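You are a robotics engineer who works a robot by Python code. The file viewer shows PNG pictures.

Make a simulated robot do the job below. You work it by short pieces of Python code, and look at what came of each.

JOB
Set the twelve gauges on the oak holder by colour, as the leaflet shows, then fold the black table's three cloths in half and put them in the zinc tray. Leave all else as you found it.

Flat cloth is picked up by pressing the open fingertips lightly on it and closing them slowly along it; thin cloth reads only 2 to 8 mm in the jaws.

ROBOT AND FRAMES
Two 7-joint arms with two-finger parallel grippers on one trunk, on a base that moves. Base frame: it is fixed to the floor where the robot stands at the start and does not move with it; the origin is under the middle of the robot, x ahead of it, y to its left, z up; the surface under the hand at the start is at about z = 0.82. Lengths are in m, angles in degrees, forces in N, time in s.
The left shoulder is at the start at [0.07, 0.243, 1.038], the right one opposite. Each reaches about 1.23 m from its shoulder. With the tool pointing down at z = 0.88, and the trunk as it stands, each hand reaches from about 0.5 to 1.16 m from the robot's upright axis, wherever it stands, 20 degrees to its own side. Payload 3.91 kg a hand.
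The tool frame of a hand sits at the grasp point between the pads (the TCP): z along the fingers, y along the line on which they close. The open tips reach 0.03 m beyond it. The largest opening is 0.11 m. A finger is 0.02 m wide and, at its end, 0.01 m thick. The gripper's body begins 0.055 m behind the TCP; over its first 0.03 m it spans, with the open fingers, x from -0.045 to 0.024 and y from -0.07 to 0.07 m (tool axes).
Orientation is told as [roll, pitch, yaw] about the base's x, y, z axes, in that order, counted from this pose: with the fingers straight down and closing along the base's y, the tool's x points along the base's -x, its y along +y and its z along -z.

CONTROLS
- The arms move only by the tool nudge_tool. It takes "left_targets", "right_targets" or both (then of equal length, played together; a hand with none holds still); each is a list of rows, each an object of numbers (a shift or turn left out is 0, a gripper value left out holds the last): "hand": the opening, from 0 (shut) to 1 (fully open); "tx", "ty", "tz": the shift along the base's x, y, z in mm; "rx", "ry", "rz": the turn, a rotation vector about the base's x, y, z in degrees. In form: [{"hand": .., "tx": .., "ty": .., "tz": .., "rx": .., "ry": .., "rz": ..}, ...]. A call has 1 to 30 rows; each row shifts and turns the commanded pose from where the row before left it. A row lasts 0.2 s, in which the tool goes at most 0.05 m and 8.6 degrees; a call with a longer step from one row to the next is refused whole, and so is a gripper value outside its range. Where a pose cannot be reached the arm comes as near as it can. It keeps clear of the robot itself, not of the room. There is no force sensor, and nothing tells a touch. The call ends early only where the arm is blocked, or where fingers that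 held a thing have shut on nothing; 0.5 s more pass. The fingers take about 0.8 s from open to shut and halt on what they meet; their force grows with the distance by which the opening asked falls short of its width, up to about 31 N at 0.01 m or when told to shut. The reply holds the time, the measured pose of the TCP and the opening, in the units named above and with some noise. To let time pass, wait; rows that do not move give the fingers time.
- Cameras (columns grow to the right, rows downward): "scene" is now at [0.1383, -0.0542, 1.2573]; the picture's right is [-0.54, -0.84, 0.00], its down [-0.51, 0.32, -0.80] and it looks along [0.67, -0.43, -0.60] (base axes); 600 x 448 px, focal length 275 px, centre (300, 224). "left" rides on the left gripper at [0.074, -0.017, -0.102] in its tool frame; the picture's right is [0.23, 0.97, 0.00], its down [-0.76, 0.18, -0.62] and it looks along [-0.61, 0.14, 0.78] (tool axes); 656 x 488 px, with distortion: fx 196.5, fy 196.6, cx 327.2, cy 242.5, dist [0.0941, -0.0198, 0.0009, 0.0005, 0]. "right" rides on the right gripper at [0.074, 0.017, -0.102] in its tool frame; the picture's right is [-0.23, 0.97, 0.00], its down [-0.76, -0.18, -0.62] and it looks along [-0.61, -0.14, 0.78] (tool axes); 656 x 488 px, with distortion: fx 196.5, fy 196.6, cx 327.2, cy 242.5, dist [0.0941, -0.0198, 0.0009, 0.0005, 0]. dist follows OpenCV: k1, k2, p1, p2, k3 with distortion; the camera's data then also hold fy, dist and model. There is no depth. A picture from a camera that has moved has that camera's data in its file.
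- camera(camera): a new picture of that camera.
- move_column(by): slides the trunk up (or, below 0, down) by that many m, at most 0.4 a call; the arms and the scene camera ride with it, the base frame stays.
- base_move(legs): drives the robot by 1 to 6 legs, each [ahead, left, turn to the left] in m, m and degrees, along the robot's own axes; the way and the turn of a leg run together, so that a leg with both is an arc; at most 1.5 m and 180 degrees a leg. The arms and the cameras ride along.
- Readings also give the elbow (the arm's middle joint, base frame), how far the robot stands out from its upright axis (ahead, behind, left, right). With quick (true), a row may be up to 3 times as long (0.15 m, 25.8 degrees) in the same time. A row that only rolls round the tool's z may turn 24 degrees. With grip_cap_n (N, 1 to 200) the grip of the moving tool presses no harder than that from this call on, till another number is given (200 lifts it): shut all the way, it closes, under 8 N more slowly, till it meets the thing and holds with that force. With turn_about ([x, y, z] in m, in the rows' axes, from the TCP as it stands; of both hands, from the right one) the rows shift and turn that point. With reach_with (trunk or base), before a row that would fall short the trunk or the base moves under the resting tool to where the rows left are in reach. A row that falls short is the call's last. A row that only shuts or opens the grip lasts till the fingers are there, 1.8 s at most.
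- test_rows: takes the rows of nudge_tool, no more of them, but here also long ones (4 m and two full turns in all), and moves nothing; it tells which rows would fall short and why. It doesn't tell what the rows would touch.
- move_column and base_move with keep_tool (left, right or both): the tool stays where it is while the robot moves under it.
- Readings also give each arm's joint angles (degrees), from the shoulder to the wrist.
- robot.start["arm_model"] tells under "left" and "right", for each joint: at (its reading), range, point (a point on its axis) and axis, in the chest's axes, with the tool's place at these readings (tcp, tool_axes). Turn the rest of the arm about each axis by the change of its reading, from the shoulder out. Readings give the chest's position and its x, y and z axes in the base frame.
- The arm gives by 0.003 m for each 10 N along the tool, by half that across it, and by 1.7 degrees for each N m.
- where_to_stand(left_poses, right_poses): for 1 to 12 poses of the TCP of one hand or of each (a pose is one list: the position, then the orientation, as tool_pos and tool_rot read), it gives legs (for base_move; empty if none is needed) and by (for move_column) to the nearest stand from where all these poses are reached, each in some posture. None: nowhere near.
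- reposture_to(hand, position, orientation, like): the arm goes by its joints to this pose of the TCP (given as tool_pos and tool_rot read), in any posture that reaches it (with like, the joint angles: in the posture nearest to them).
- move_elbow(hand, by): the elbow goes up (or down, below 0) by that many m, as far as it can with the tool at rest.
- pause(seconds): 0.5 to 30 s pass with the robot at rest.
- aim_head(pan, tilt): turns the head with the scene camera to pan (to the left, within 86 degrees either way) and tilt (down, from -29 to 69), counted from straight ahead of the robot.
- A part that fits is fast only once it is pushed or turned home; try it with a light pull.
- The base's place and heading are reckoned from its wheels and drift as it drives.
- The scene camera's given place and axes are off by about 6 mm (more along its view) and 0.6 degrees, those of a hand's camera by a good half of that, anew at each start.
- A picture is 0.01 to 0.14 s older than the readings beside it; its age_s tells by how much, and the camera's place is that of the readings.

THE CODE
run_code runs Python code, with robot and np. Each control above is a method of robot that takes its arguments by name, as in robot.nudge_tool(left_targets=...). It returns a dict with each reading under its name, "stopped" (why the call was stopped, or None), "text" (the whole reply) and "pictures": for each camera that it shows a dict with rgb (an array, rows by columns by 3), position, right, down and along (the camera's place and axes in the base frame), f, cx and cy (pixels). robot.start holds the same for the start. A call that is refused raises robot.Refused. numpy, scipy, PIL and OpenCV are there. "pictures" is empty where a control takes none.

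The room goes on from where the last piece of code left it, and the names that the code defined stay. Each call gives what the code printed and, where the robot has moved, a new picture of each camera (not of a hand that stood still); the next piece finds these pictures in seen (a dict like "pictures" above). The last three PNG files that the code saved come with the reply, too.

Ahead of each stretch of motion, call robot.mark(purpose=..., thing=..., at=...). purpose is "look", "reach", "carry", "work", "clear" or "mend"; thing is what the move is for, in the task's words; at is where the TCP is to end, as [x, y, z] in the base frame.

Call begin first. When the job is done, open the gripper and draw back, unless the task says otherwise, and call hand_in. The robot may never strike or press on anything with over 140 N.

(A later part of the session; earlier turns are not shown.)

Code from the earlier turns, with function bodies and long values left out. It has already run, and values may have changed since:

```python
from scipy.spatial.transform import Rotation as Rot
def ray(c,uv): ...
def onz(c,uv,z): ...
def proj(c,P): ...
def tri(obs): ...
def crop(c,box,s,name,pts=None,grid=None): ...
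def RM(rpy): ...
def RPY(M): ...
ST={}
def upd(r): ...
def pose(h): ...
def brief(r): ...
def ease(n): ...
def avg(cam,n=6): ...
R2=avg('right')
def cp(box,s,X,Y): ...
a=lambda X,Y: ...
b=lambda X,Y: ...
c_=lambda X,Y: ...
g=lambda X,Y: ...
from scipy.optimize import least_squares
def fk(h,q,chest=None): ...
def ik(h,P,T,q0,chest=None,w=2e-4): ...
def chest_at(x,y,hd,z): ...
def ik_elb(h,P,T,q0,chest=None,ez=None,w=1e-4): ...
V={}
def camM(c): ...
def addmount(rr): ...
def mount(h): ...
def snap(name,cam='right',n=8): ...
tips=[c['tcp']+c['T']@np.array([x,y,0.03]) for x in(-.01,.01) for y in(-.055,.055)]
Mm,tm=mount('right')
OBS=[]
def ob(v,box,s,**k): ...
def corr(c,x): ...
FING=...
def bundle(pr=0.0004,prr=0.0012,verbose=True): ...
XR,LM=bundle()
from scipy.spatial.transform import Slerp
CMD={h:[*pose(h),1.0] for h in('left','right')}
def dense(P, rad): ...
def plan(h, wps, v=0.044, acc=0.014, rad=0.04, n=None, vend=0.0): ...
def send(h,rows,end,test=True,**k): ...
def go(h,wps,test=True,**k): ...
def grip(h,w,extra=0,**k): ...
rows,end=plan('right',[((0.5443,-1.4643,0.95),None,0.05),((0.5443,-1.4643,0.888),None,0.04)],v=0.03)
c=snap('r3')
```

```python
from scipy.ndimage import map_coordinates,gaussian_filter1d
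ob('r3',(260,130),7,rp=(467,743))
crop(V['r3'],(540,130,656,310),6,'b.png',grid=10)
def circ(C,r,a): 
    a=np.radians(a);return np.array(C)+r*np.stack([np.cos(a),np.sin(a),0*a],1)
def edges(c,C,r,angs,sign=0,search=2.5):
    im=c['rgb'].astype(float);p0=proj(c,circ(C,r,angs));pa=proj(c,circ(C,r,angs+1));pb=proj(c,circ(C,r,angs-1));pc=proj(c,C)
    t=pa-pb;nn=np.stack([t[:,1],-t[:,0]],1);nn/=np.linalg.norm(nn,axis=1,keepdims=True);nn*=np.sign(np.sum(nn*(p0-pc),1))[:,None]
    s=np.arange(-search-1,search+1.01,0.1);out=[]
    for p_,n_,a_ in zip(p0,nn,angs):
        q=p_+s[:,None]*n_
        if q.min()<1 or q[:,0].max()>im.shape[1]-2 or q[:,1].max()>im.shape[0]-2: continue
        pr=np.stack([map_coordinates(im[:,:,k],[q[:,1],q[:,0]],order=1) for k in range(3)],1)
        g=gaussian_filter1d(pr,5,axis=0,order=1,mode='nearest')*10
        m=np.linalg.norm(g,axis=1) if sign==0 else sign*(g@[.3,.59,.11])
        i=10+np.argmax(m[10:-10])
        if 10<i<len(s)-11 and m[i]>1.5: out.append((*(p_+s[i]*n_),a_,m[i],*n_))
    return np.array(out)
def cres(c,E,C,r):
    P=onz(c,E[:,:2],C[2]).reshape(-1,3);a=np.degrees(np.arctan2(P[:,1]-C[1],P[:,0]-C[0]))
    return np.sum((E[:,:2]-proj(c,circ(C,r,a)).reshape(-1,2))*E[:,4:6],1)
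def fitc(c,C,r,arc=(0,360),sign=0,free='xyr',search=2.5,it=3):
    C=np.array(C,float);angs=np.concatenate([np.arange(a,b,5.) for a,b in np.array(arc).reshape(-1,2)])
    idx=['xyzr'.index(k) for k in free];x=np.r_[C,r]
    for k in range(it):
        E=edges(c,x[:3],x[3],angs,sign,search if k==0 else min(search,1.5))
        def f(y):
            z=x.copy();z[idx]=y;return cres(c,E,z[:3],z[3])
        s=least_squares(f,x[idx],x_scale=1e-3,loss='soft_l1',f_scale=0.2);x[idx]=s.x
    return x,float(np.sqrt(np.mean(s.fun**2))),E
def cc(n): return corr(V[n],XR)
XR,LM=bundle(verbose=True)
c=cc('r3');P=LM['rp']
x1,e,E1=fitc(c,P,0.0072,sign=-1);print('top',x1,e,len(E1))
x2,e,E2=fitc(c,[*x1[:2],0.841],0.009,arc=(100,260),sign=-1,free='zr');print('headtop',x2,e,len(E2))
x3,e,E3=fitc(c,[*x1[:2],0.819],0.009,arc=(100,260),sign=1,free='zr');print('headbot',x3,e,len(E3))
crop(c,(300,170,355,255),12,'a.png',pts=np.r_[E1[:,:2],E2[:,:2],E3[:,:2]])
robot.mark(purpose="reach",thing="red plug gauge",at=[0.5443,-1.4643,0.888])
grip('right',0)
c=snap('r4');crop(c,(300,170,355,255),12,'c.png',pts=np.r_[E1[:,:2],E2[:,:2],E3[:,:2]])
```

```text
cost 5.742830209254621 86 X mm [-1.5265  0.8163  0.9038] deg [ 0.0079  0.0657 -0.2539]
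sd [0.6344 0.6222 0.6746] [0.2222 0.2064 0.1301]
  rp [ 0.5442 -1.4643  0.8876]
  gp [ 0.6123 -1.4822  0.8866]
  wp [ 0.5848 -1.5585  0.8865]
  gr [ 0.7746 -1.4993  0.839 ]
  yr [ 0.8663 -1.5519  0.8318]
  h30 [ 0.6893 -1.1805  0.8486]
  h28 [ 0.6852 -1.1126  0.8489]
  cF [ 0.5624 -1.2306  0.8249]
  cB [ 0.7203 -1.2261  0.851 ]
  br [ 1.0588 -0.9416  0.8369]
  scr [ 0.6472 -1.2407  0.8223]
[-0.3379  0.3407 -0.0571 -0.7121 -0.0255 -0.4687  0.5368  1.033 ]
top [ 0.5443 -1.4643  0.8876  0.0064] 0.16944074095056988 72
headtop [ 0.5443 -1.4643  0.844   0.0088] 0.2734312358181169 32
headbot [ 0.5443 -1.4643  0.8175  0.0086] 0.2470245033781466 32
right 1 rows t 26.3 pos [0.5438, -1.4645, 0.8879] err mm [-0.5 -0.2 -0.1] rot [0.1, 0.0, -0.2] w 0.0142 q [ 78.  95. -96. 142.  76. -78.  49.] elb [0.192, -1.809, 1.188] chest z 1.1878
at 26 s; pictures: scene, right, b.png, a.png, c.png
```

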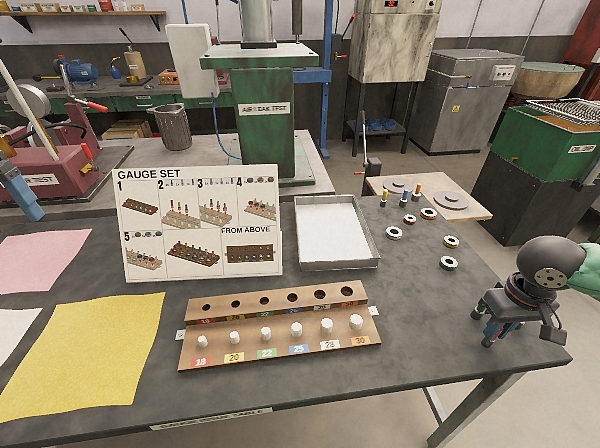

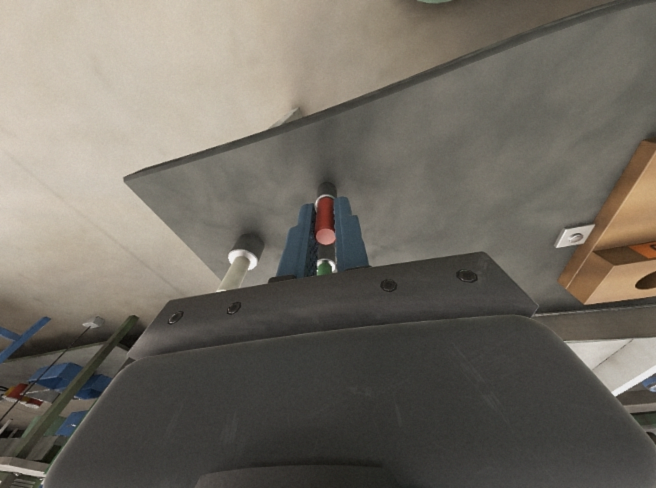

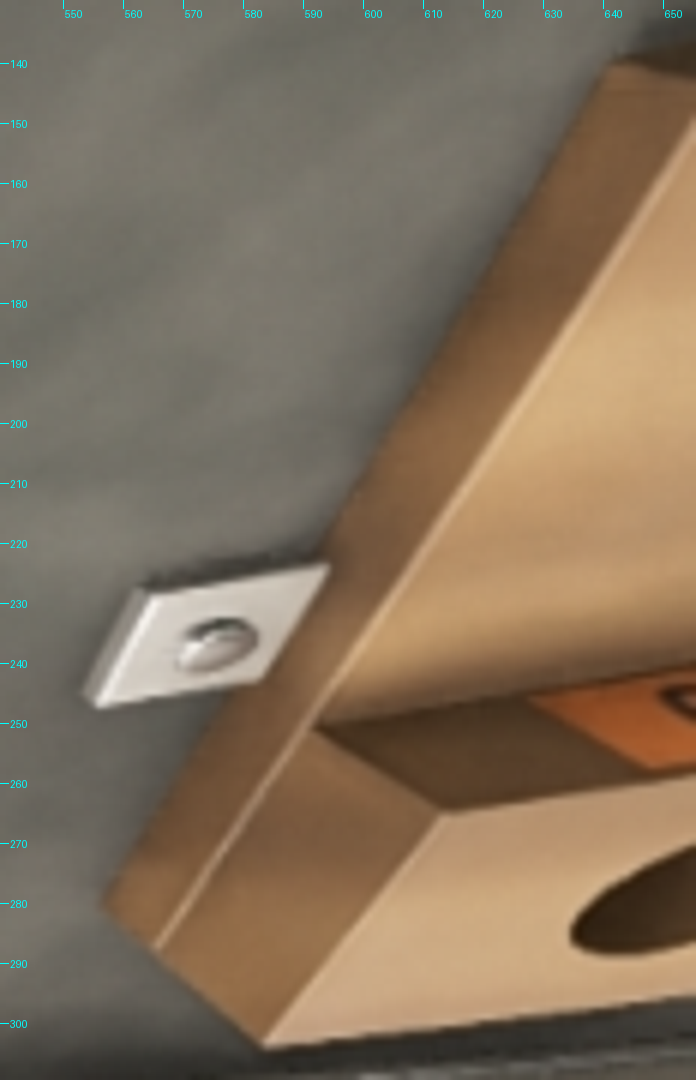

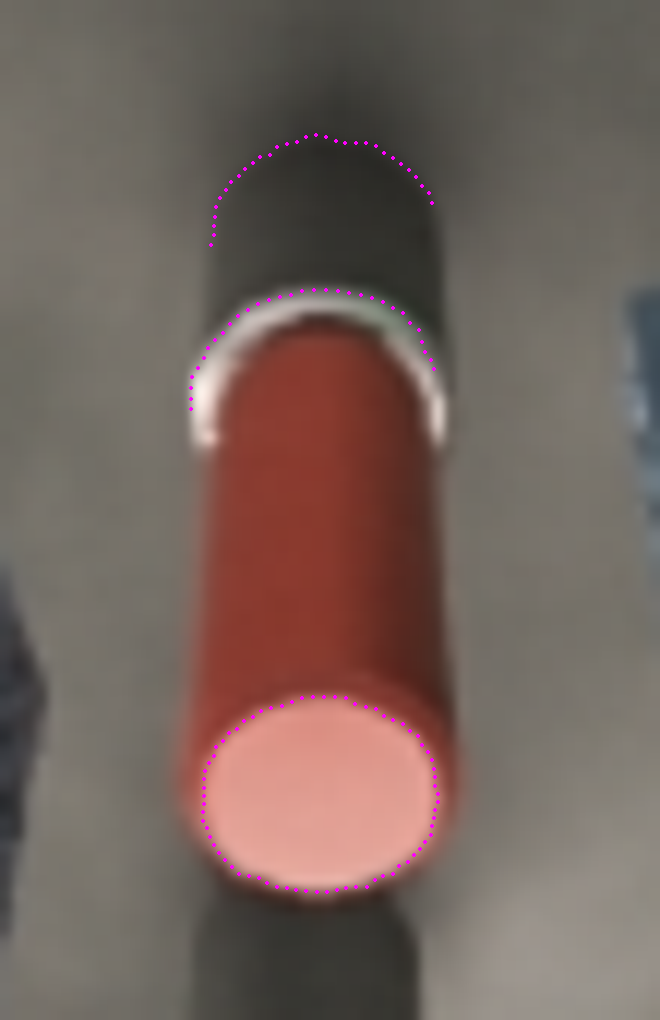

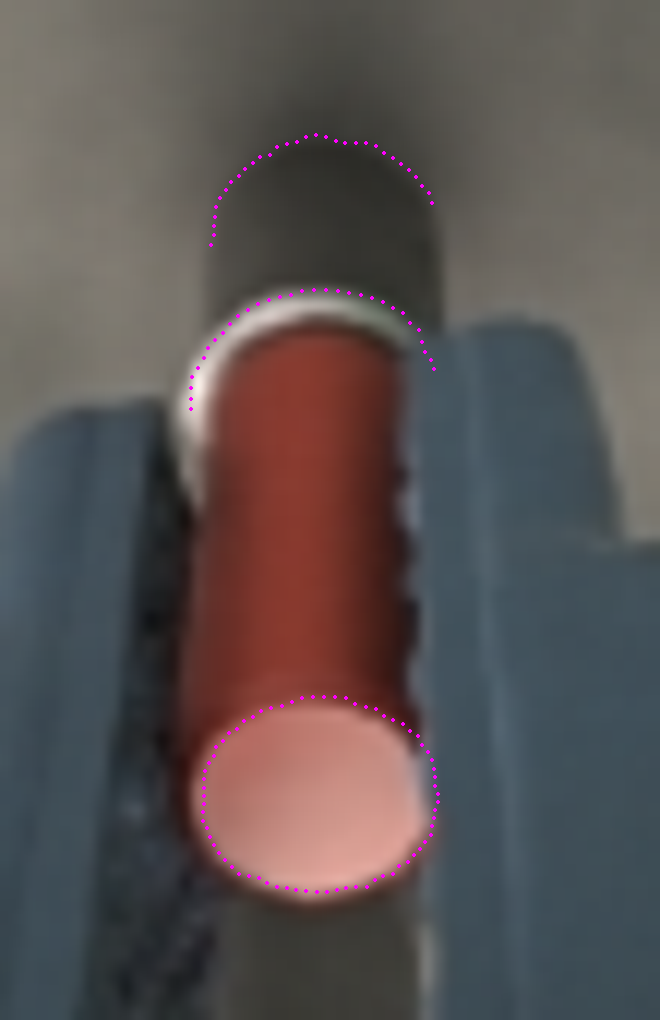

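```python
robot.mark(purpose="carry",thing="red plug gauge",at=[0.666,-0.8425,0.895])
go('right',[((0.5443,-1.4643,0.975),),((0.61,-1.15,0.985),),((0.666,-0.8425,0.975),),((0.666,-0.8425,0.945),)],rad=[0.05,0.1,0.028])
c=snap('r5');crop(c,(270,140,390,260),8,'a.png',grid=10);crop(c,(0,100,400,330),3.5,'b.png',grid=20)
```

```text
Traceback (most recent call last):
  File "code18", line 3, in <module>
    go('right',[((0.5443,-1.4643,0.975),),((0.61,-1.15,0.985),),((0.666,-0.8425,0.975),),((0.666,-0.8425,0.945),)],rad=[0.05,0.1,0.028])
    ~~^^^^^^^^^^^^^^^^^^^^^^^^^^^^^^^^^^^^^^^^^^^^^^^^^^^^^^^^^^^^^^^^^^^^^^^^^^^^^^^^^^^^^^^^^^^^^^^^^^^^^^^^^^^^^^^^^^^^^^^^^^^^^^^^^^
  File "code16", line 52, in go
    rows,end=plan(h,wps,**k);return send(h,rows,end,test)
                                    ~~~~^^^^^^^^^^^^^^^^^
  File "code16", line 44, in send
    if 'every row is in reach' not in tx: raise RuntimeError(tx)
                                          ^^^^^^^^^^^^^^^^^^^^^^
RuntimeError: right hand would fall short: row 4, 5, 6, 7, 8, 10 (row 4: joint 4 at its end (1 is at the shoulder); short by 0.021 m and 0.0 degrees; another posture of the arm reaches the last pose; with reach_with the robot looks for a place from which the rows are in reach)
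at 26 s; pictures: scene
```

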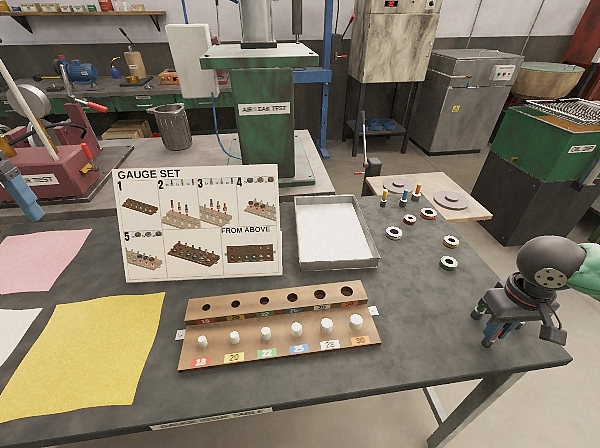

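```python
robot.mark(purpose="carry",thing="red plug gauge",at=[0.666,-0.8425,0.895])
go('right',[((0.547,-1.4643,0.985),),((0.655,-1.33,0.99),),((0.666,-0.8425,0.975),),((0.666,-0.8425,0.945),)],rad=[0.04,0.08,0.028])
c=snap('r5');crop(c,(270,140,390,260),8,'a.png',grid=10);crop(c,(0,100,400,330),3.5,'b.png',grid=20)
```

```text
right 21 rows t 31.4 pos [0.6669, -0.8426, 0.9441] err mm [ 0.9 -0.1 -0.9] rot [0.0, 0.0, -0.2] w 0.0142 q [ 88.  13. -93. 115.  86. -88. 103.] elb [0.735, -1.342, 1.163] chest z 1.1873
at 31 s; pictures: scene, right, a.png, b.png
```

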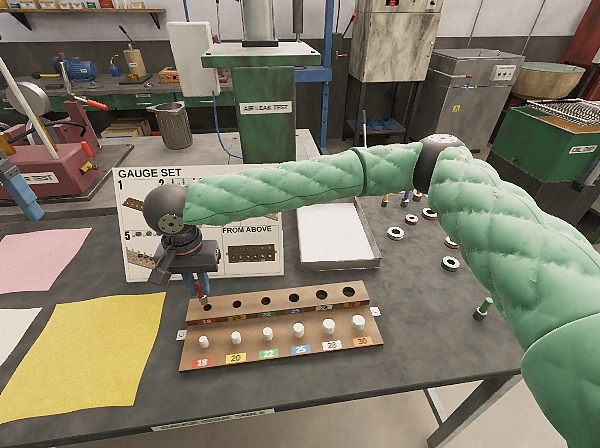

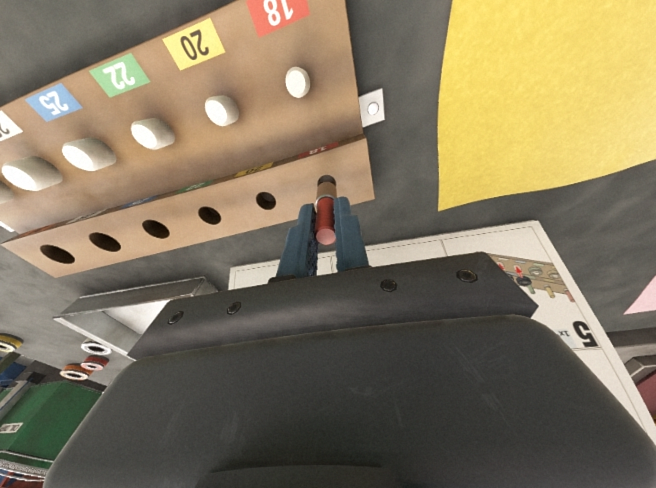

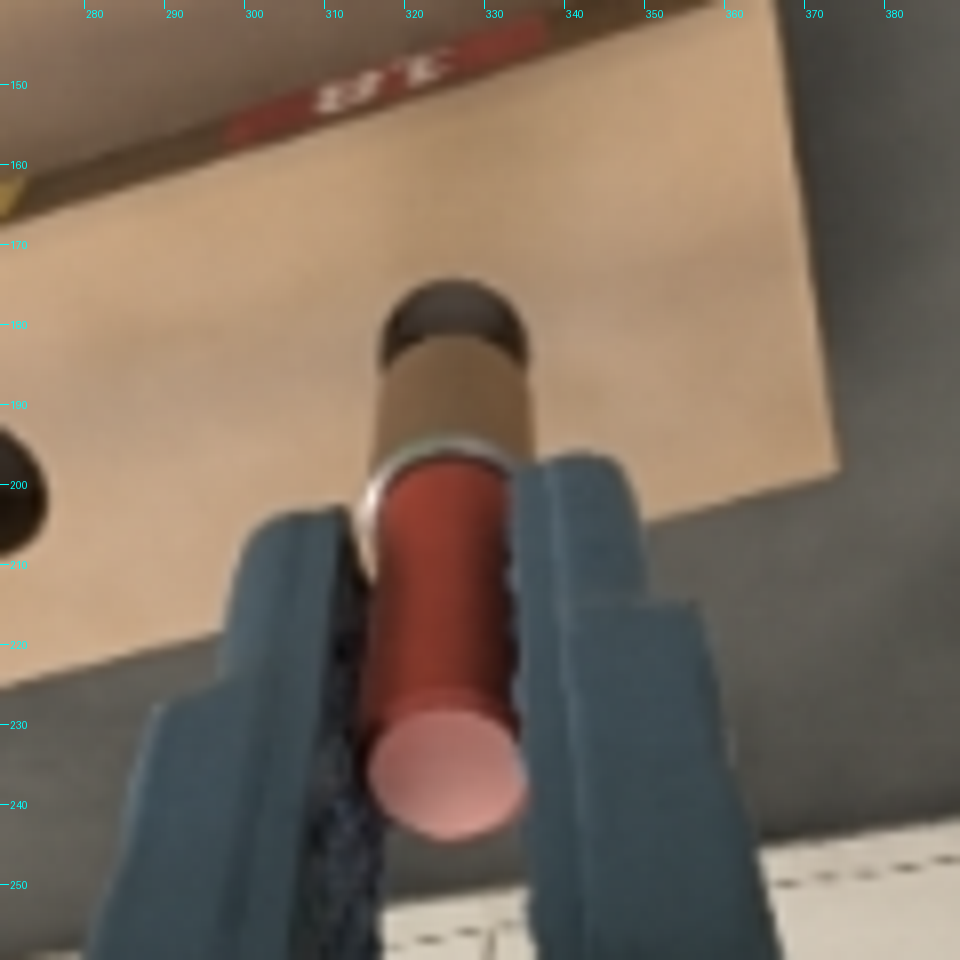

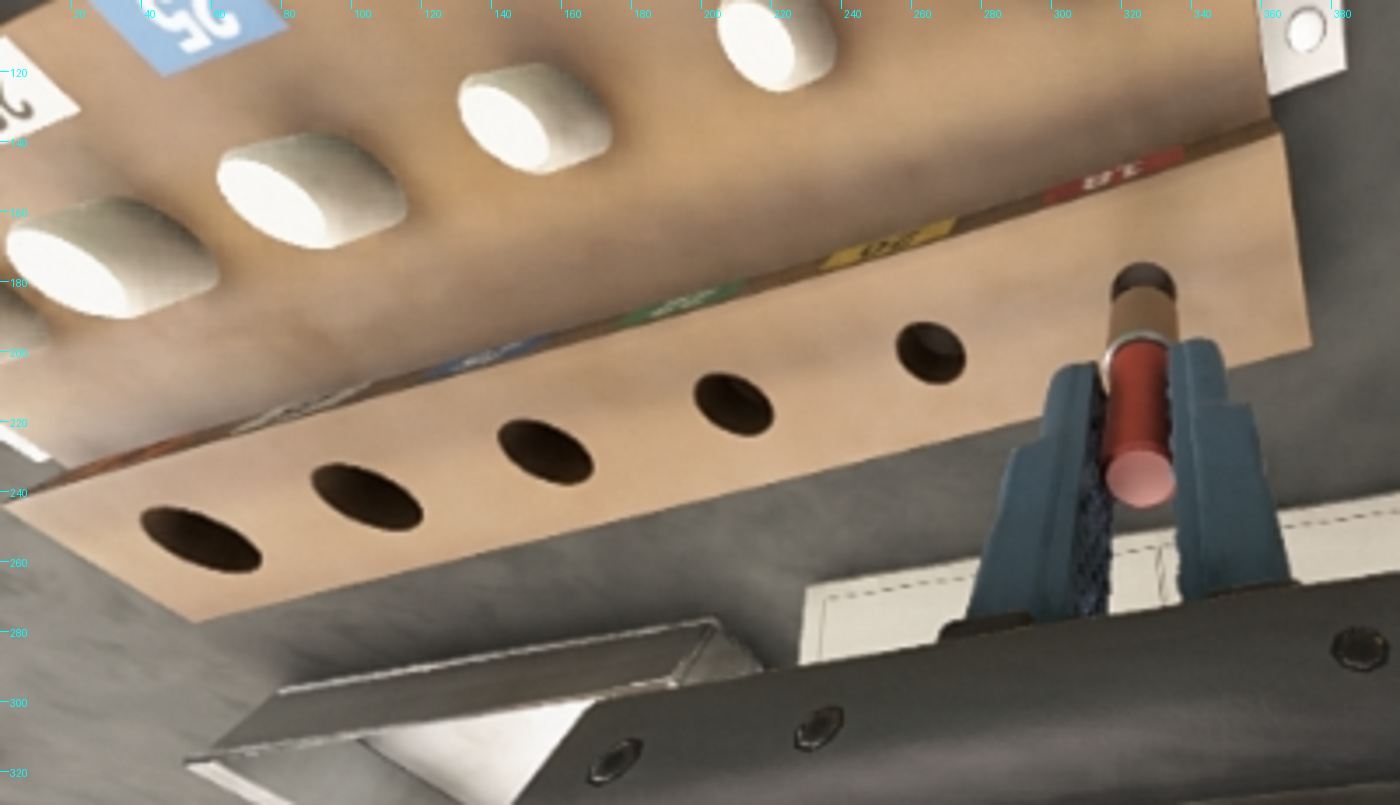

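```python
D=[18,20,22,25,28,30];HN=['h%d'%d for d in D]
def obfit(v,name,C,r,arc=(0,360),sign=1,uv=None,search=2.5,free='xyr'):
    c=cc(v)
    if uv is not None: C=onz(c,uv,C[2])
    x,e,E=fitc(c,C,r,arc,sign,free,search)
    global OBS
    OBS=[o for o in OBS if not(o[0]==v and o[1]==name)]+[(v,name,proj(c,x[:3]))]
    print(v,name,x,round(e,2),len(E));return x,E
b=lambda X,Y:cp((0,100),3.5,X,Y)
Es=[]
for n,d,uv in zip(HN[1:],D[1:],[(931,352),(734,404),(546,452),(368,497),(201,540)]):
    Es.append(obfit('r5',n,(0,0,0.85),d/2000+.001,uv=b(*uv))[1])
Es.append(obfit('r5','h18',(0,0,0.85),0.01,arc=(100,270),uv=cp((270,140),8,454,353))[1])
for v in('r1','r2'):
    for n,d in(('h30',30),('h28',28)): obfit(v,n,LM[n],d/2000+.001)
for n,d in(('h30',30),('h28',28)): obfit('r0',n,LM[n],d/2000+.001) if n=='h30' else None
ob('r5',(0,100),3.5,cB=(193,622))
ob('r3',(540,130),6,cB=(261,1049))
XR,LM=bundle()
```

```text
r5 h20 [ 0.6746 -0.9111  0.85    0.0103] 0.08 72
r5 h22 [ 0.6782 -0.9786  0.85    0.0113] 0.11 72
r5 h25 [ 0.6817 -1.0461  0.85    0.0127] 0.13 72
r5 h28 [ 0.6854 -1.1135  0.85    0.0142] 0.13 72
r5 h30 [ 0.6888 -1.1807  0.85    0.0152] 0.11 72
r5 h18 [ 0.6709 -0.8435  0.85    0.0094] 0.12 34
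r1 h30 [ 0.6904 -1.1804  0.8486  0.0154] 0.1 72
r1 h28 [ 0.6866 -1.1122  0.8489  0.0144] 0.13 72
r2 h30 [ 0.6891 -1.1802  0.8486  0.0153] 0.09 72
r2 h28 [ 0.6854 -1.112   0.8489  0.0143] 0.12 72
r0 h30 [ 0.6891 -1.1804  0.8486  0.0154] 0.1 72
cost 7.539096477706072 102 X mm [-1.4284  1.1751  1.0427] deg [-0.0757 -0.0389 -0.3017]
sd [0.5332 0.416  0.639 ] [0.1575 0.1242 0.0595]
  rp [ 0.5446 -1.4644  0.8866]
  gp [ 0.6127 -1.4825  0.8863]
  wp [ 0.5852 -1.5589  0.8864]
  gr [ 0.7751 -1.4997  0.839 ]
  yr [ 0.8667 -1.5524  0.832 ]
  cF [ 0.563  -1.2309  0.8241]
  cB [ 0.7212 -1.2262  0.85  ]
  br [ 1.058  -0.944   0.8371]
  scr [ 0.6478 -1.2412  0.8218]
  h28 [ 0.6857 -1.1149  0.8499]
  h30 [ 0.6893 -1.1828  0.8499]
[-0.3209  0.3852 -0.0449 -0.6746 -0.0356 -0.5112  0.54    0.9681]
at 31 s; pictures: none, as the robot has not moved
```

```python
ZH=0.8499
c=cc('r3');x1,e,E1=fitc(c,LM['rp'],0.0065,sign=-1);print('top',x1,e)
x2,e,E2=fitc(c,[*x1[:2],0.843],0.009,arc=(100,260),sign=-1,free='zr');print('headtop',x2,e)
x3,e,E3=fitc(c,[*x1[:2],0.817],0.009,arc=(100,260),sign=1,free='zr');print('headbot',x3,e)
print('tcp',V['r3']['tcp'],V['r4']['tcp'])
def holes(v,idx,z=None,guess=None):
    c=cc(v);out={}
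    for i in idx:
        x,e,E=fitc(c,[*guess[i][:2],z or ZH],D[i]/2000+.0003,sign=1,search=3);out[i]=x;print('  hole',D[i],x,round(e,2),len(E))
    return out
HG=np.array([[0.671+0.00358*i,-0.8435-0.0676*i] for i in range(6)])
hs=holes('r5',range(1,6),guess=HG)
A=np.array([[1,i] for i in hs]);co=np.linalg.lstsq(A,np.array([hs[i][:2] for i in hs]),rcond=None)[0];print(co,np.array([hs[i][:2] for i in hs])-A@co)
c=cc('r5');tz=V['r5']['tcp'][2]
xh,e,Eh=fitc(c,[*co[0],ZH],0.0093,arc=(100,265),sign=1,free='xy');print('h18',xh,e)
zt=tz+(x1[2]-0.8878)
xt,e,Et=fitc(c,[*V['r5']['tcp'][:2],zt],0.0064,arc=[(-180,30),(130,180)],sign=-1,free='xy');print('top',xt,e)
xm,e,Em=fitc(c,[*xt[:2],zt+x2[2]-x1[2]],x2[3],arc=(130,260),sign=-1,free='xy');print('mid',xm,e)
xb,e,Eb=fitc(c,[*xt[:2],zt+x3[2]-x1[2]],0.0089,arc=(135,250),sign=-1,free='xy');print('bot',xb,e)
print('tcp',V['r5']['tcp'])
crop(c,(300,165,355,255),12,'a.png',pts=np.r_[Eh[:,:2],Et[:,:2],Em[:,:2],Eb[:,:2]])
```

```text
top [ 0.545  -1.4644  0.8866  0.0064] 0.17373441428270645
headtop [ 0.545  -1.4644  0.8429  0.009 ] 0.3433876445412551
headbot [ 0.545  -1.4644  0.8166  0.0088] 0.175826577913553
tcp [ 0.5437 -1.4645  0.8879] [ 0.5437 -1.4644  0.888 ]
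  hole 20 [ 0.6747 -0.9113  0.8499  0.0104] 0.09 72
  hole 22 [ 0.6784 -0.9791  0.8499  0.0113] 0.11 72
  hole 25 [ 0.6819 -1.0468  0.8499  0.0128] 0.13 72
  hole 28 [ 0.6856 -1.1146  0.8499  0.0142] 0.12 72
  hole 30 [ 0.6892 -1.1824  0.8499  0.0152] 0.1 72
[[ 0.6712 -0.8435]
 [ 0.0036 -0.0678]] [[-0. -0.]
 [ 0.  0.]
 [-0.  0.]
 [ 0. -0.]
 [-0.  0.]]
h18 [ 0.6709 -0.8436  0.8499  0.0093] 0.09833124106266042
top [ 0.6683 -0.8428  0.943   0.0064] 0.16279741175674373
mid [ 0.6681 -0.843   0.8993  0.009 ] 0.3409780690899038
bot [ 0.6685 -0.8428  0.8729  0.0089] 0.16396554995512833
tcp [ 0.6669 -0.8425  0.9441]
at 31 s; pictures: a.png
```

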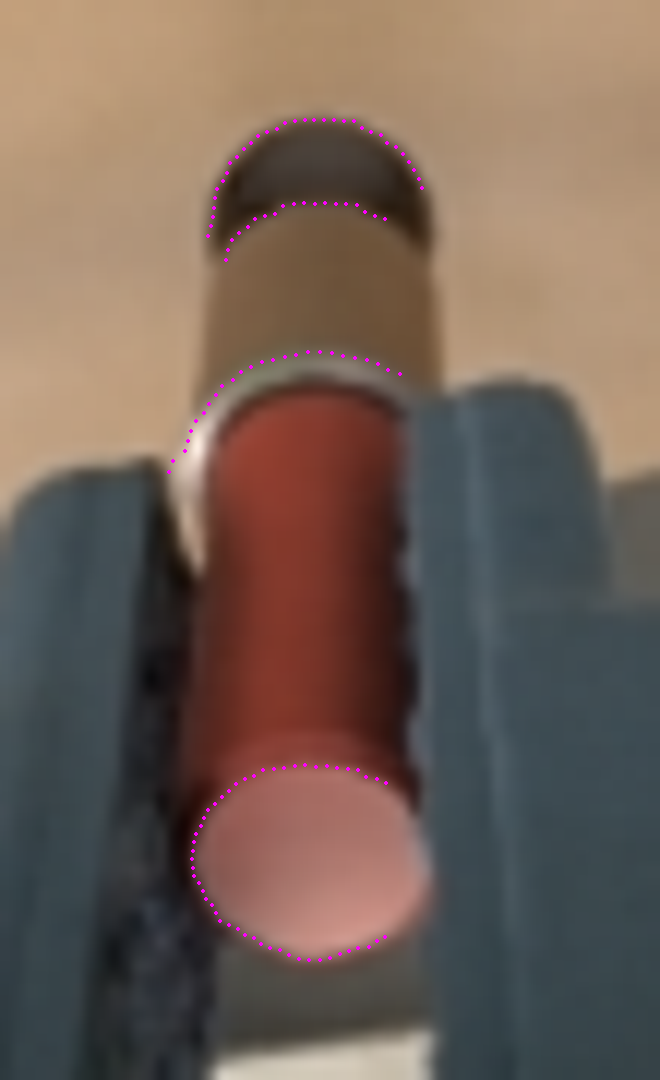

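```python
def rel(h,d,**k): return go(h,[(CMD[h][0]+np.array(d)/1000,)],**k)
rel('right',(2.7,-0.7,-20),v=0.01,acc=0.006)
snap('r6');c=cc('r6');tz=V['r6']['tcp'][2];print('tcp',V['r6']['tcp'])
def linefit(hs):
    A=np.array([[1,i] for i in hs]);return np.linalg.lstsq(A,np.array([hs[i][:2] for i in hs]),rcond=None)[0]
hs=holes('r6',range(1,6),guess=HG);co=linefit(hs);print(co)
zt=tz+(x1[2]-0.8878)
xt,e,Et=fitc(c,[*V['r6']['tcp'][:2]+[.0014,-.0003],zt],0.0064,arc=[(-180,30),(130,180)],sign=-1,free='xy');print('top',xt,e)
xm,e,Em=fitc(c,[*xt[:2],zt+x2[2]-x1[2]],x2[3],arc=(130,260),sign=-1,free='xy');print('mid',xm,e)
crop(c,(300,165,355,255),12,'a.png',pts=np.r_[Et[:,:2],Em[:,:2],proj(c,circ([*co[0],ZH],0.0094,np.arange(100,280,20)))])
```

```text
right 4 rows t 33.2 pos [0.6686, -0.8434, 0.9255] err mm [-0.1 -0.2  0.5] rot [0.0, 0.0, -0.2] w 0.0139 q [ 86.  13. -94. 114.  84. -87. 103.] elb [0.734, -1.343, 1.151] chest z 1.1874
tcp [ 0.6687 -0.8434  0.9257]
  hole 20 [ 0.6747 -0.9111  0.8499  0.0104] 0.09 72
  hole 22 [ 0.6783 -0.979   0.8499  0.0113] 0.09 72
  hole 25 [ 0.6818 -1.0469  0.8499  0.0128] 0.12 72
  hole 28 [ 0.6854 -1.1149  0.8499  0.0143] 0.11 72
  hole 30 [ 0.6891 -1.1829  0.8499  0.0152] 0.13 72
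[[ 0.6711 -0.8432]
 [ 0.0036 -0.0679]]
top [ 0.67   -0.8437  0.9245  0.0064] 0.1427857248995133
mid [ 0.6699 -0.8439  0.8808  0.009 ] 0.2947883614992457
at 33 s; pictures: scene, right, a.png
```

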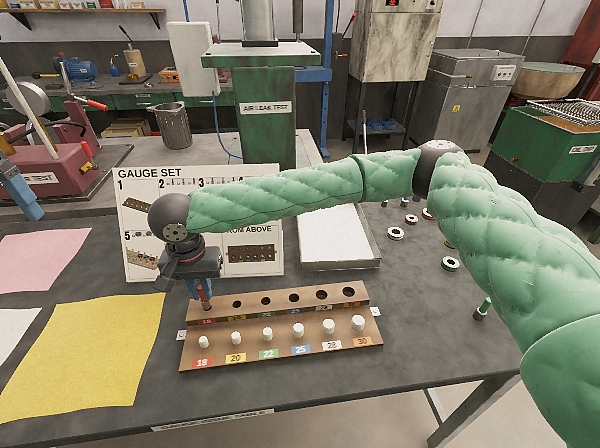

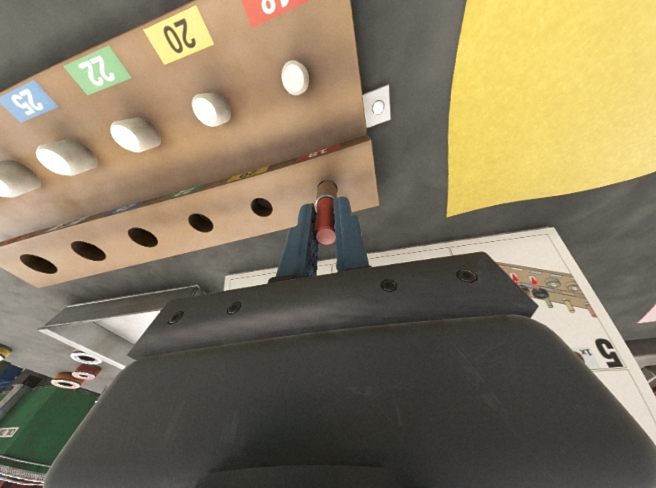

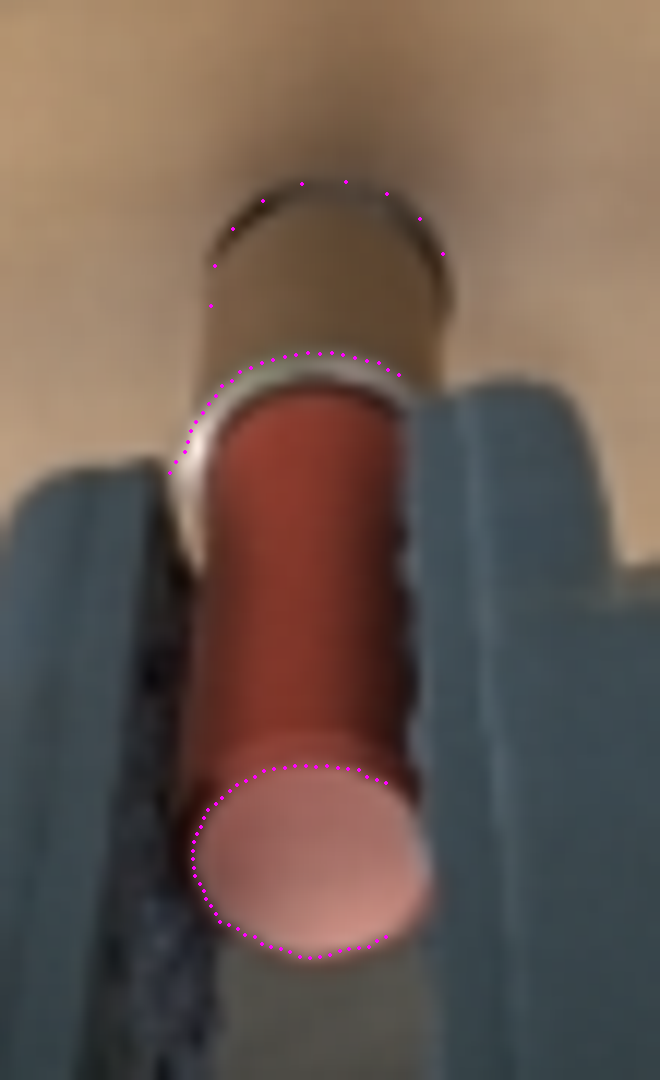

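```python
def rows_(h,ds,**k):
    rows=[dict(tx=float(d[0]),ty=float(d[1]),tz=float(d[2])) for d in ds]
    return send(h,rows,[CMD[h][0]+np.sum(ds,0)/1000,CMD[h][1],CMD[h][2]],False,**k)
rows_('right',[(0.6,0.4,-2),(0.3,0,-2),(0,0,-2),(0,0,-2)])
snap('r7');c=cc('r7');tz=V['r7']['tcp'][2];print('tcp',V['r7']['tcp'])
hs=holes('r7',range(1,6),guess=HG);co=linefit(hs);print(co)
zt=tz+(x1[2]-0.8878)
xt,e,Et=fitc(c,[*V['r7']['tcp'][:2]+[.0014,-.0003],zt],0.0064,arc=[(-180,30),(130,180)],sign=-1,free='xy');print('top',xt,e,xt[:3]-V['r7']['tcp'])
crop(c,(300,165,355,255),12,'a.png',pts=np.r_[Et[:,:2]])
```

```text
right 4 rows t 34.4 pos [0.6696, -0.8428, 0.9171] err mm [-0.   0.   0.1] rot [0.0, 0.0, -0.2] w 0.0139 q [ 86.  13. -95. 114.  84. -86. 103.] elb [0.734, -1.342, 1.146] chest z 1.1874
tcp [ 0.6696 -0.8428  0.9171]
  hole 20 [ 0.6744 -0.9108  0.8499  0.0104] 0.1 72
  hole 22 [ 0.6781 -0.9785  0.8499  0.0113] 0.09 72
  hole 25 [ 0.6817 -1.0462  0.8499  0.0127] 0.13 72
  hole 28 [ 0.6853 -1.1139  0.8499  0.0143] 0.13 72
  hole 30 [ 0.6889 -1.1817  0.8499  0.0151] 0.13 72
[[ 0.6708 -0.8431]
 [ 0.0036 -0.0677]]
top [ 0.6709 -0.8431  0.916   0.0064] 0.17486748607249933 [ 0.0013 -0.0003 -0.0012]
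at 34 s; pictures: scene, right, a.png
```

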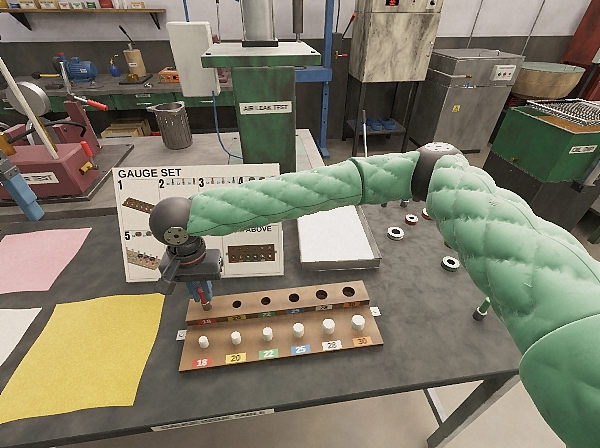

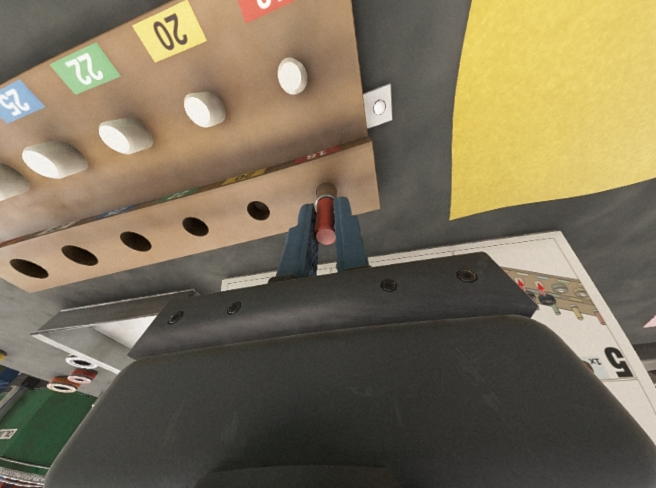

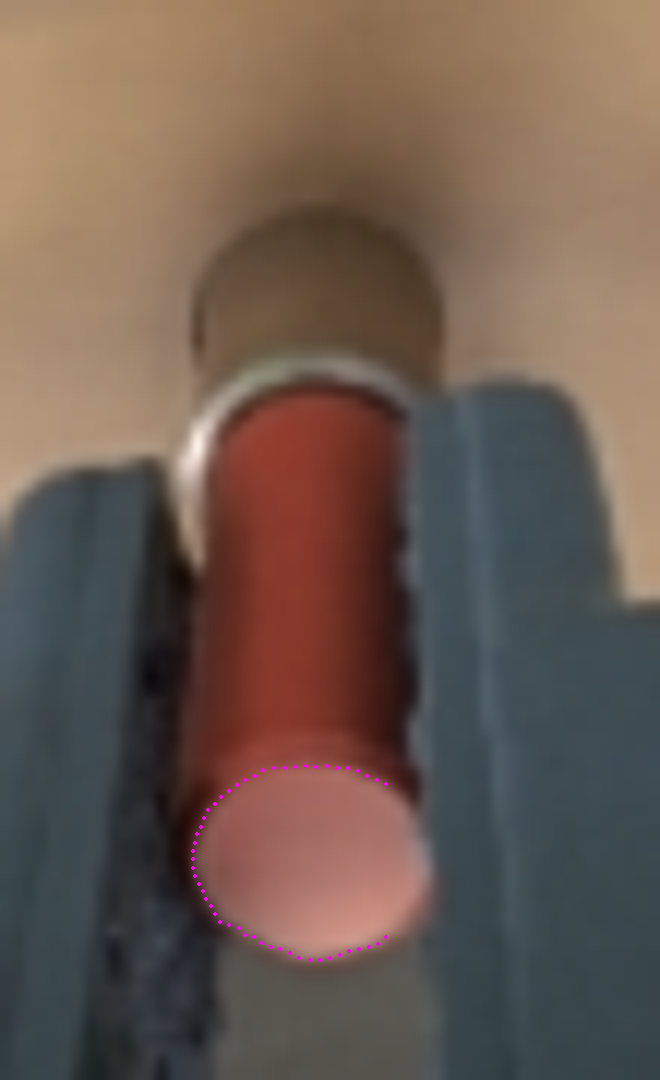

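```python
rel('right',(0,0,-17.5),v=0.008,acc=0.005)
snap('r8')
robot.mark(purpose="clear",thing="red plug gauge",at=[0.67,-0.843,0.97])
grip('right',0.04)
snap('r9');c=cc('r9')
xt,e,Et=fitc(c,[0.6709,-0.8431,0.898],0.0064,sign=-1,free='yz');print('top after release',xt,e)
crop(c,(300,165,355,255),8,'a.png',pts=Et[:,:2])
if abs(xt[2]-0.898)<0.005:
    robot.mark(purpose="reach",thing="yellow plug gauge",at=[1.092,-1.405,0.888])
    go('right',[((0.6696,-0.8428,0.975),),((0.69,-1.15,0.99),),((1.092,-1.405,0.985),),((1.092,-1.405,0.945),)],rad=[0.035,0.12,0.038])
    c=snap('r10');crop(c,(180,120,420,260),5,'b.png',grid=10)
```

```text
right 4 rows t 35.5 pos [0.6699, -0.8426, 0.9] err mm [0.3 0.2 0.5] rot [0.0, 0.0, -0.2] w 0.0139 q [ 85.  13. -96. 114.  82. -86. 103.] elb [0.733, -1.341, 1.135] chest z 1.1874
right 1 rows t 36.4 pos [0.6698, -0.8426, 0.8995] err mm [0.2 0.2 0. ] rot [0.0, 0.1, -0.2] w 0.0401 q [ 85.  13. -96. 114.  82. -86. 103.] elb [0.733, -1.341, 1.135] chest z 1.1873
top after release [ 0.6709 -0.8428  0.8993  0.0064] 0.18894441537401999
right 23 rows t 41.5 pos [1.092, -1.4047, 0.9451] err mm [0.  0.3 0.1] rot [0.0, 0.1, -0.2] w 0.0401 q [ 88.  43. -91.  70.  89. -86.  28.] elb [0.624, -1.604, 1.172] chest z 1.1898
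at 41 s; pictures: scene, right, a.png, b.png
```

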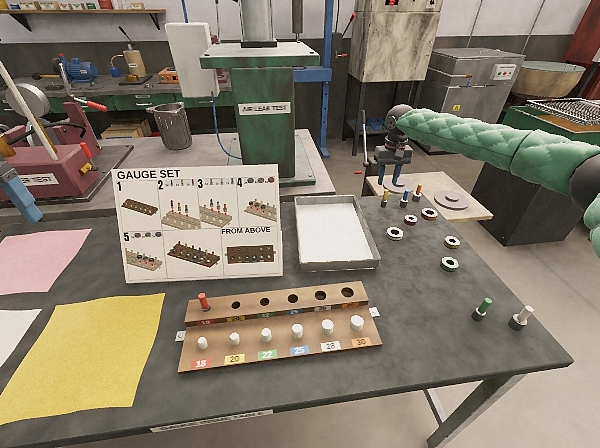

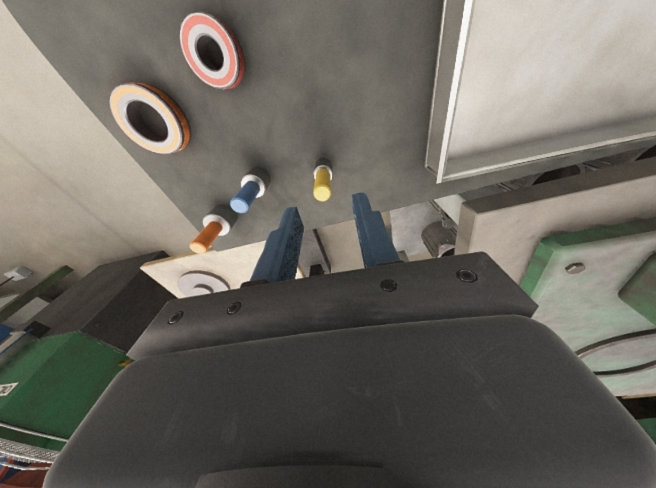

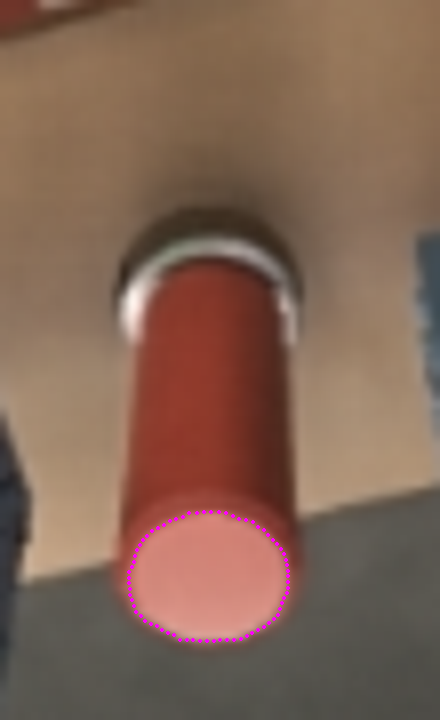

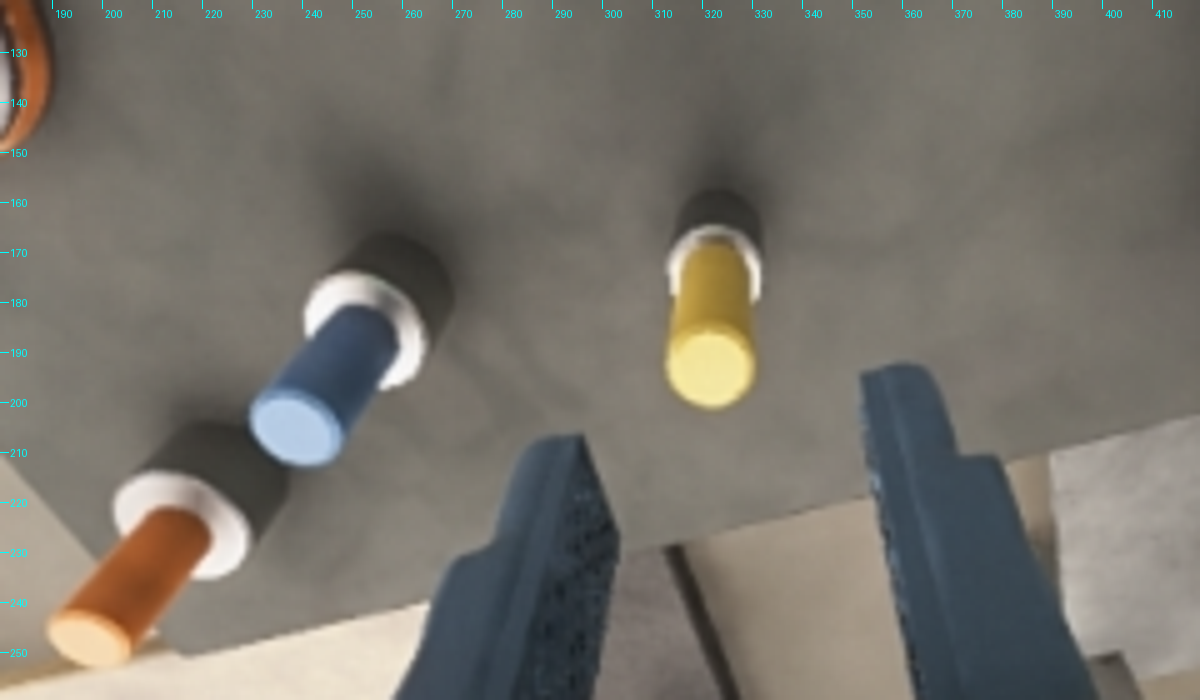

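```python
ZT=0.8866
c=cc('r10');g=lambda X,Y:cp((180,120),5,X,Y)
PL={}
for n,uv in dict(y=g(711,370),b=g(296,430),o=g(90,639)).items():
    x,e,E=fitc(c,onz(c,uv,ZT),0.0066,sign=-1);PL[n]=x[:3];print(n,x,e)
def pick_plug(name,P,tag):
    robot.mark(purpose="reach",thing=name+" plug gauge",at=[float(P[0]),float(P[1]),0.888])
    T=np.array([P[0]-0.0005,P[1]+0.0003,0.888])
    go('right',[((T[0],T[1],0.92),),(T,)],v=0.025,acc=0.012,rad=0.02)
    snap(tag+'a');c=cc(tag+'a')
    x,e,E=fitc(c,P,0.0064,sign=-1,search=3);off=x[:3]-V[tag+'a']['tcp'];print('top',x,e,'offset',off*1e3)
    assert abs(off[0])<0.003 and abs(off[1])<0.003
    grip('right',0)
    snap(tag+'b')
    return off
off=pick_plug('yellow',PL['y'],'yp')
crop(V['ypb'],(290,165,365,255),8,'a.png')
```

```text
y [ 1.0893 -1.4081  0.8866  0.0069] 0.399241327913142
b [ 1.0844 -1.4826  0.8866  0.0072] 0.5668756449665368
o [ 1.1191 -1.5463  0.8866  0.0073] 0.41630863785801897
right 5 rows t 42.8 pos [1.0888, -1.4082, 0.8878] err mm [-0.  -0.4 -0.2] rot [0.0, 0.1, -0.2] w 0.0401 q [ 84.  43. -91.  69.  88. -83.  27.] elb [0.622, -1.603, 1.144] chest z 1.1898
top [ 1.0889 -1.4082  0.8866  0.0066] 0.33728991920217727 offset [ 0.0775 -0.0601 -1.1647]
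right 1 rows t 43.6 pos [1.0889, -1.4081, 0.8874] err mm [ 0.1 -0.3 -0.6] rot [-0.1, 0.1, -0.2] w 0.0139 q [ 84.  43. -91.  69.  87. -83.  27.] elb [0.622, -1.603, 1.144] chest z 1.1897
at 44 s; pictures: scene, right, a.png
```

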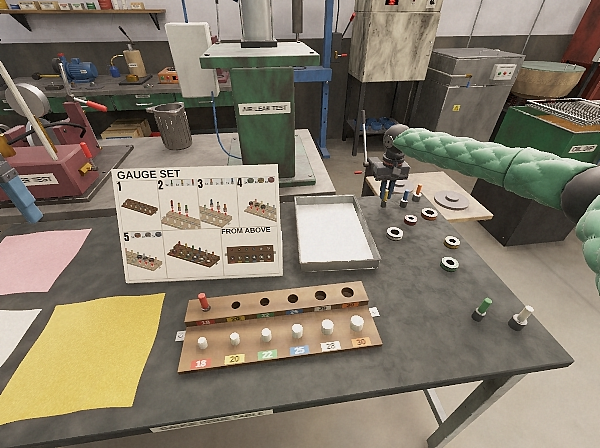

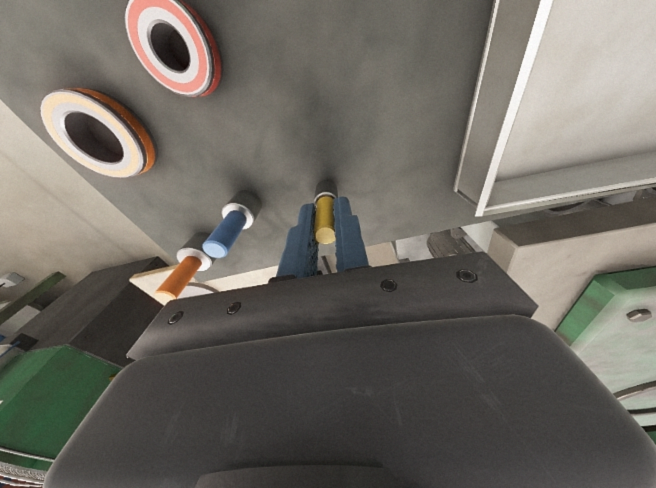

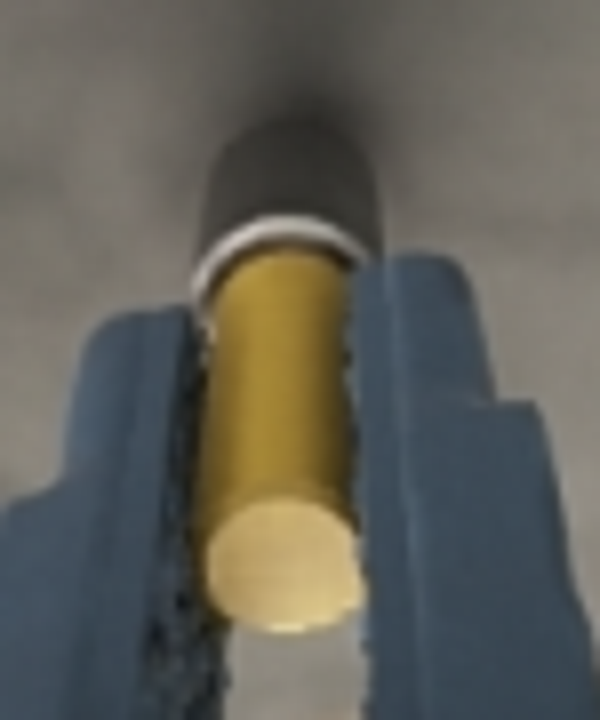

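```python
HG=np.array([[0.6709+0.00362*i,-0.8432-0.06775*i] for i in range(6)])
def measure_plug(tag,i,zoff,off0,others):
    snap(tag);c=cc(tag);tcp=V[tag]['tcp'];zt=tcp[2]+zoff;R=D[i]/2000
    pts=[]
    hs=holes(tag,others,guess=HG) if others else {}
    xh,e,Eh=fitc(c,[*HG[i],ZH],R+.0003,arc=(110,260),sign=1,free='xy',search=2);print('own hole',xh,e,len(Eh))
    if hs:
        near=list(hs)[:2];hx=HG[i]+np.mean([hs[j][:2]-HG[j] for j in near],0);print('hole by neighbours',hx)
    xt,e,Et=fitc(c,[*(tcp[:2]+off0[:2]),zt],0.0064,arc=[(-180,30),(130,180)],sign=-1,free='xy');print('top off',(xt[:3]-tcp)*1e3,e)
    xm,e,Em=fitc(c,[*xt[:2],zt-0.0437],R,arc=(130,255),sign=-1,free='xy');print('mid off',(xm[:3]-tcp)*1e3,e)
    xb,e,Eb=fitc(c,[*xm[:2],zt-0.070],R-.0001,arc=(130,250),sign=-1,free='xy',search=1.5);print('bot off',(xb[:3]-tcp)*1e3,e,len(Eb))
    print('tcp',tcp,'cmd',CMD['right'][0],'height',xb[2]-ZH)
    crop(c,(295,160,360,255),11,'a.png',pts=np.r_[Eh[:,:2],Et[:,:2],Em[:,:2],Eb[:,:2]])
    return dict(tcp=tcp,hole=xh[:2],nb=hx if hs else xh[:2],top=xt[:3]-tcp,mid=xm[:3]-tcp,bot=xb[:3]-tcp)
def carry_plug(name,i,off,via):
    P=CMD['right'][0];H=HG[i]-np.array([off[0],-0.0003])
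    robot.mark(purpose="carry",thing=name+" plug gauge",at=[float(H[0]),float(H[1]),0.90])
    go('right',[((P[0],P[1],0.99),)]+[(v,) for v in via]+[((H[0],H[1],0.99),),((H[0],H[1],0.934),)],rad=[0.04]+[0.1]*len(via)+[0.035],acc=0.011)
carry_plug('yellow',1,off,[(0.72,-1.17,0.995)])
m=measure_plug('yh',1,-0.0010,[0,-0.0003],[2,3,4,5])
```

```text
right 23 rows t 48.6 pos [0.6744, -0.9109, 0.9338] err mm [-0.  -0.3 -0.2] rot [-0.1, 0.1, -0.2] w 0.0139 q [ 87.  20. -94. 120.  85. -86. 101.] elb [0.721, -1.412, 1.162] chest z 1.189
  hole 22 [ 0.6782 -0.9788  0.8499  0.0114] 0.1 72
  hole 25 [ 0.6818 -1.0465  0.8499  0.0128] 0.12 72
  hole 28 [ 0.6855 -1.1142  0.8499  0.0143] 0.12 72
  hole 30 [ 0.6891 -1.182   0.8499  0.0152] 0.12 72
own hole [ 0.6743 -0.9111  0.8499  0.0103] 0.1179328389719945 30
hole by neighbours [ 0.6745 -0.911 ]
top off [ 0.497  -0.5195 -1.    ] 0.273437402834889
mid off [  0.1431  -0.6035 -44.7   ] 0.16478562466369434
bot off [  0.4731  -0.5398 -71.    ] 0.20712240964714695 21
tcp [ 0.6745 -0.9108  0.9339] cmd [ 0.6744 -0.9106  0.934 ] height 0.012951904386105828
at 49 s; pictures: scene, right, a.png
```

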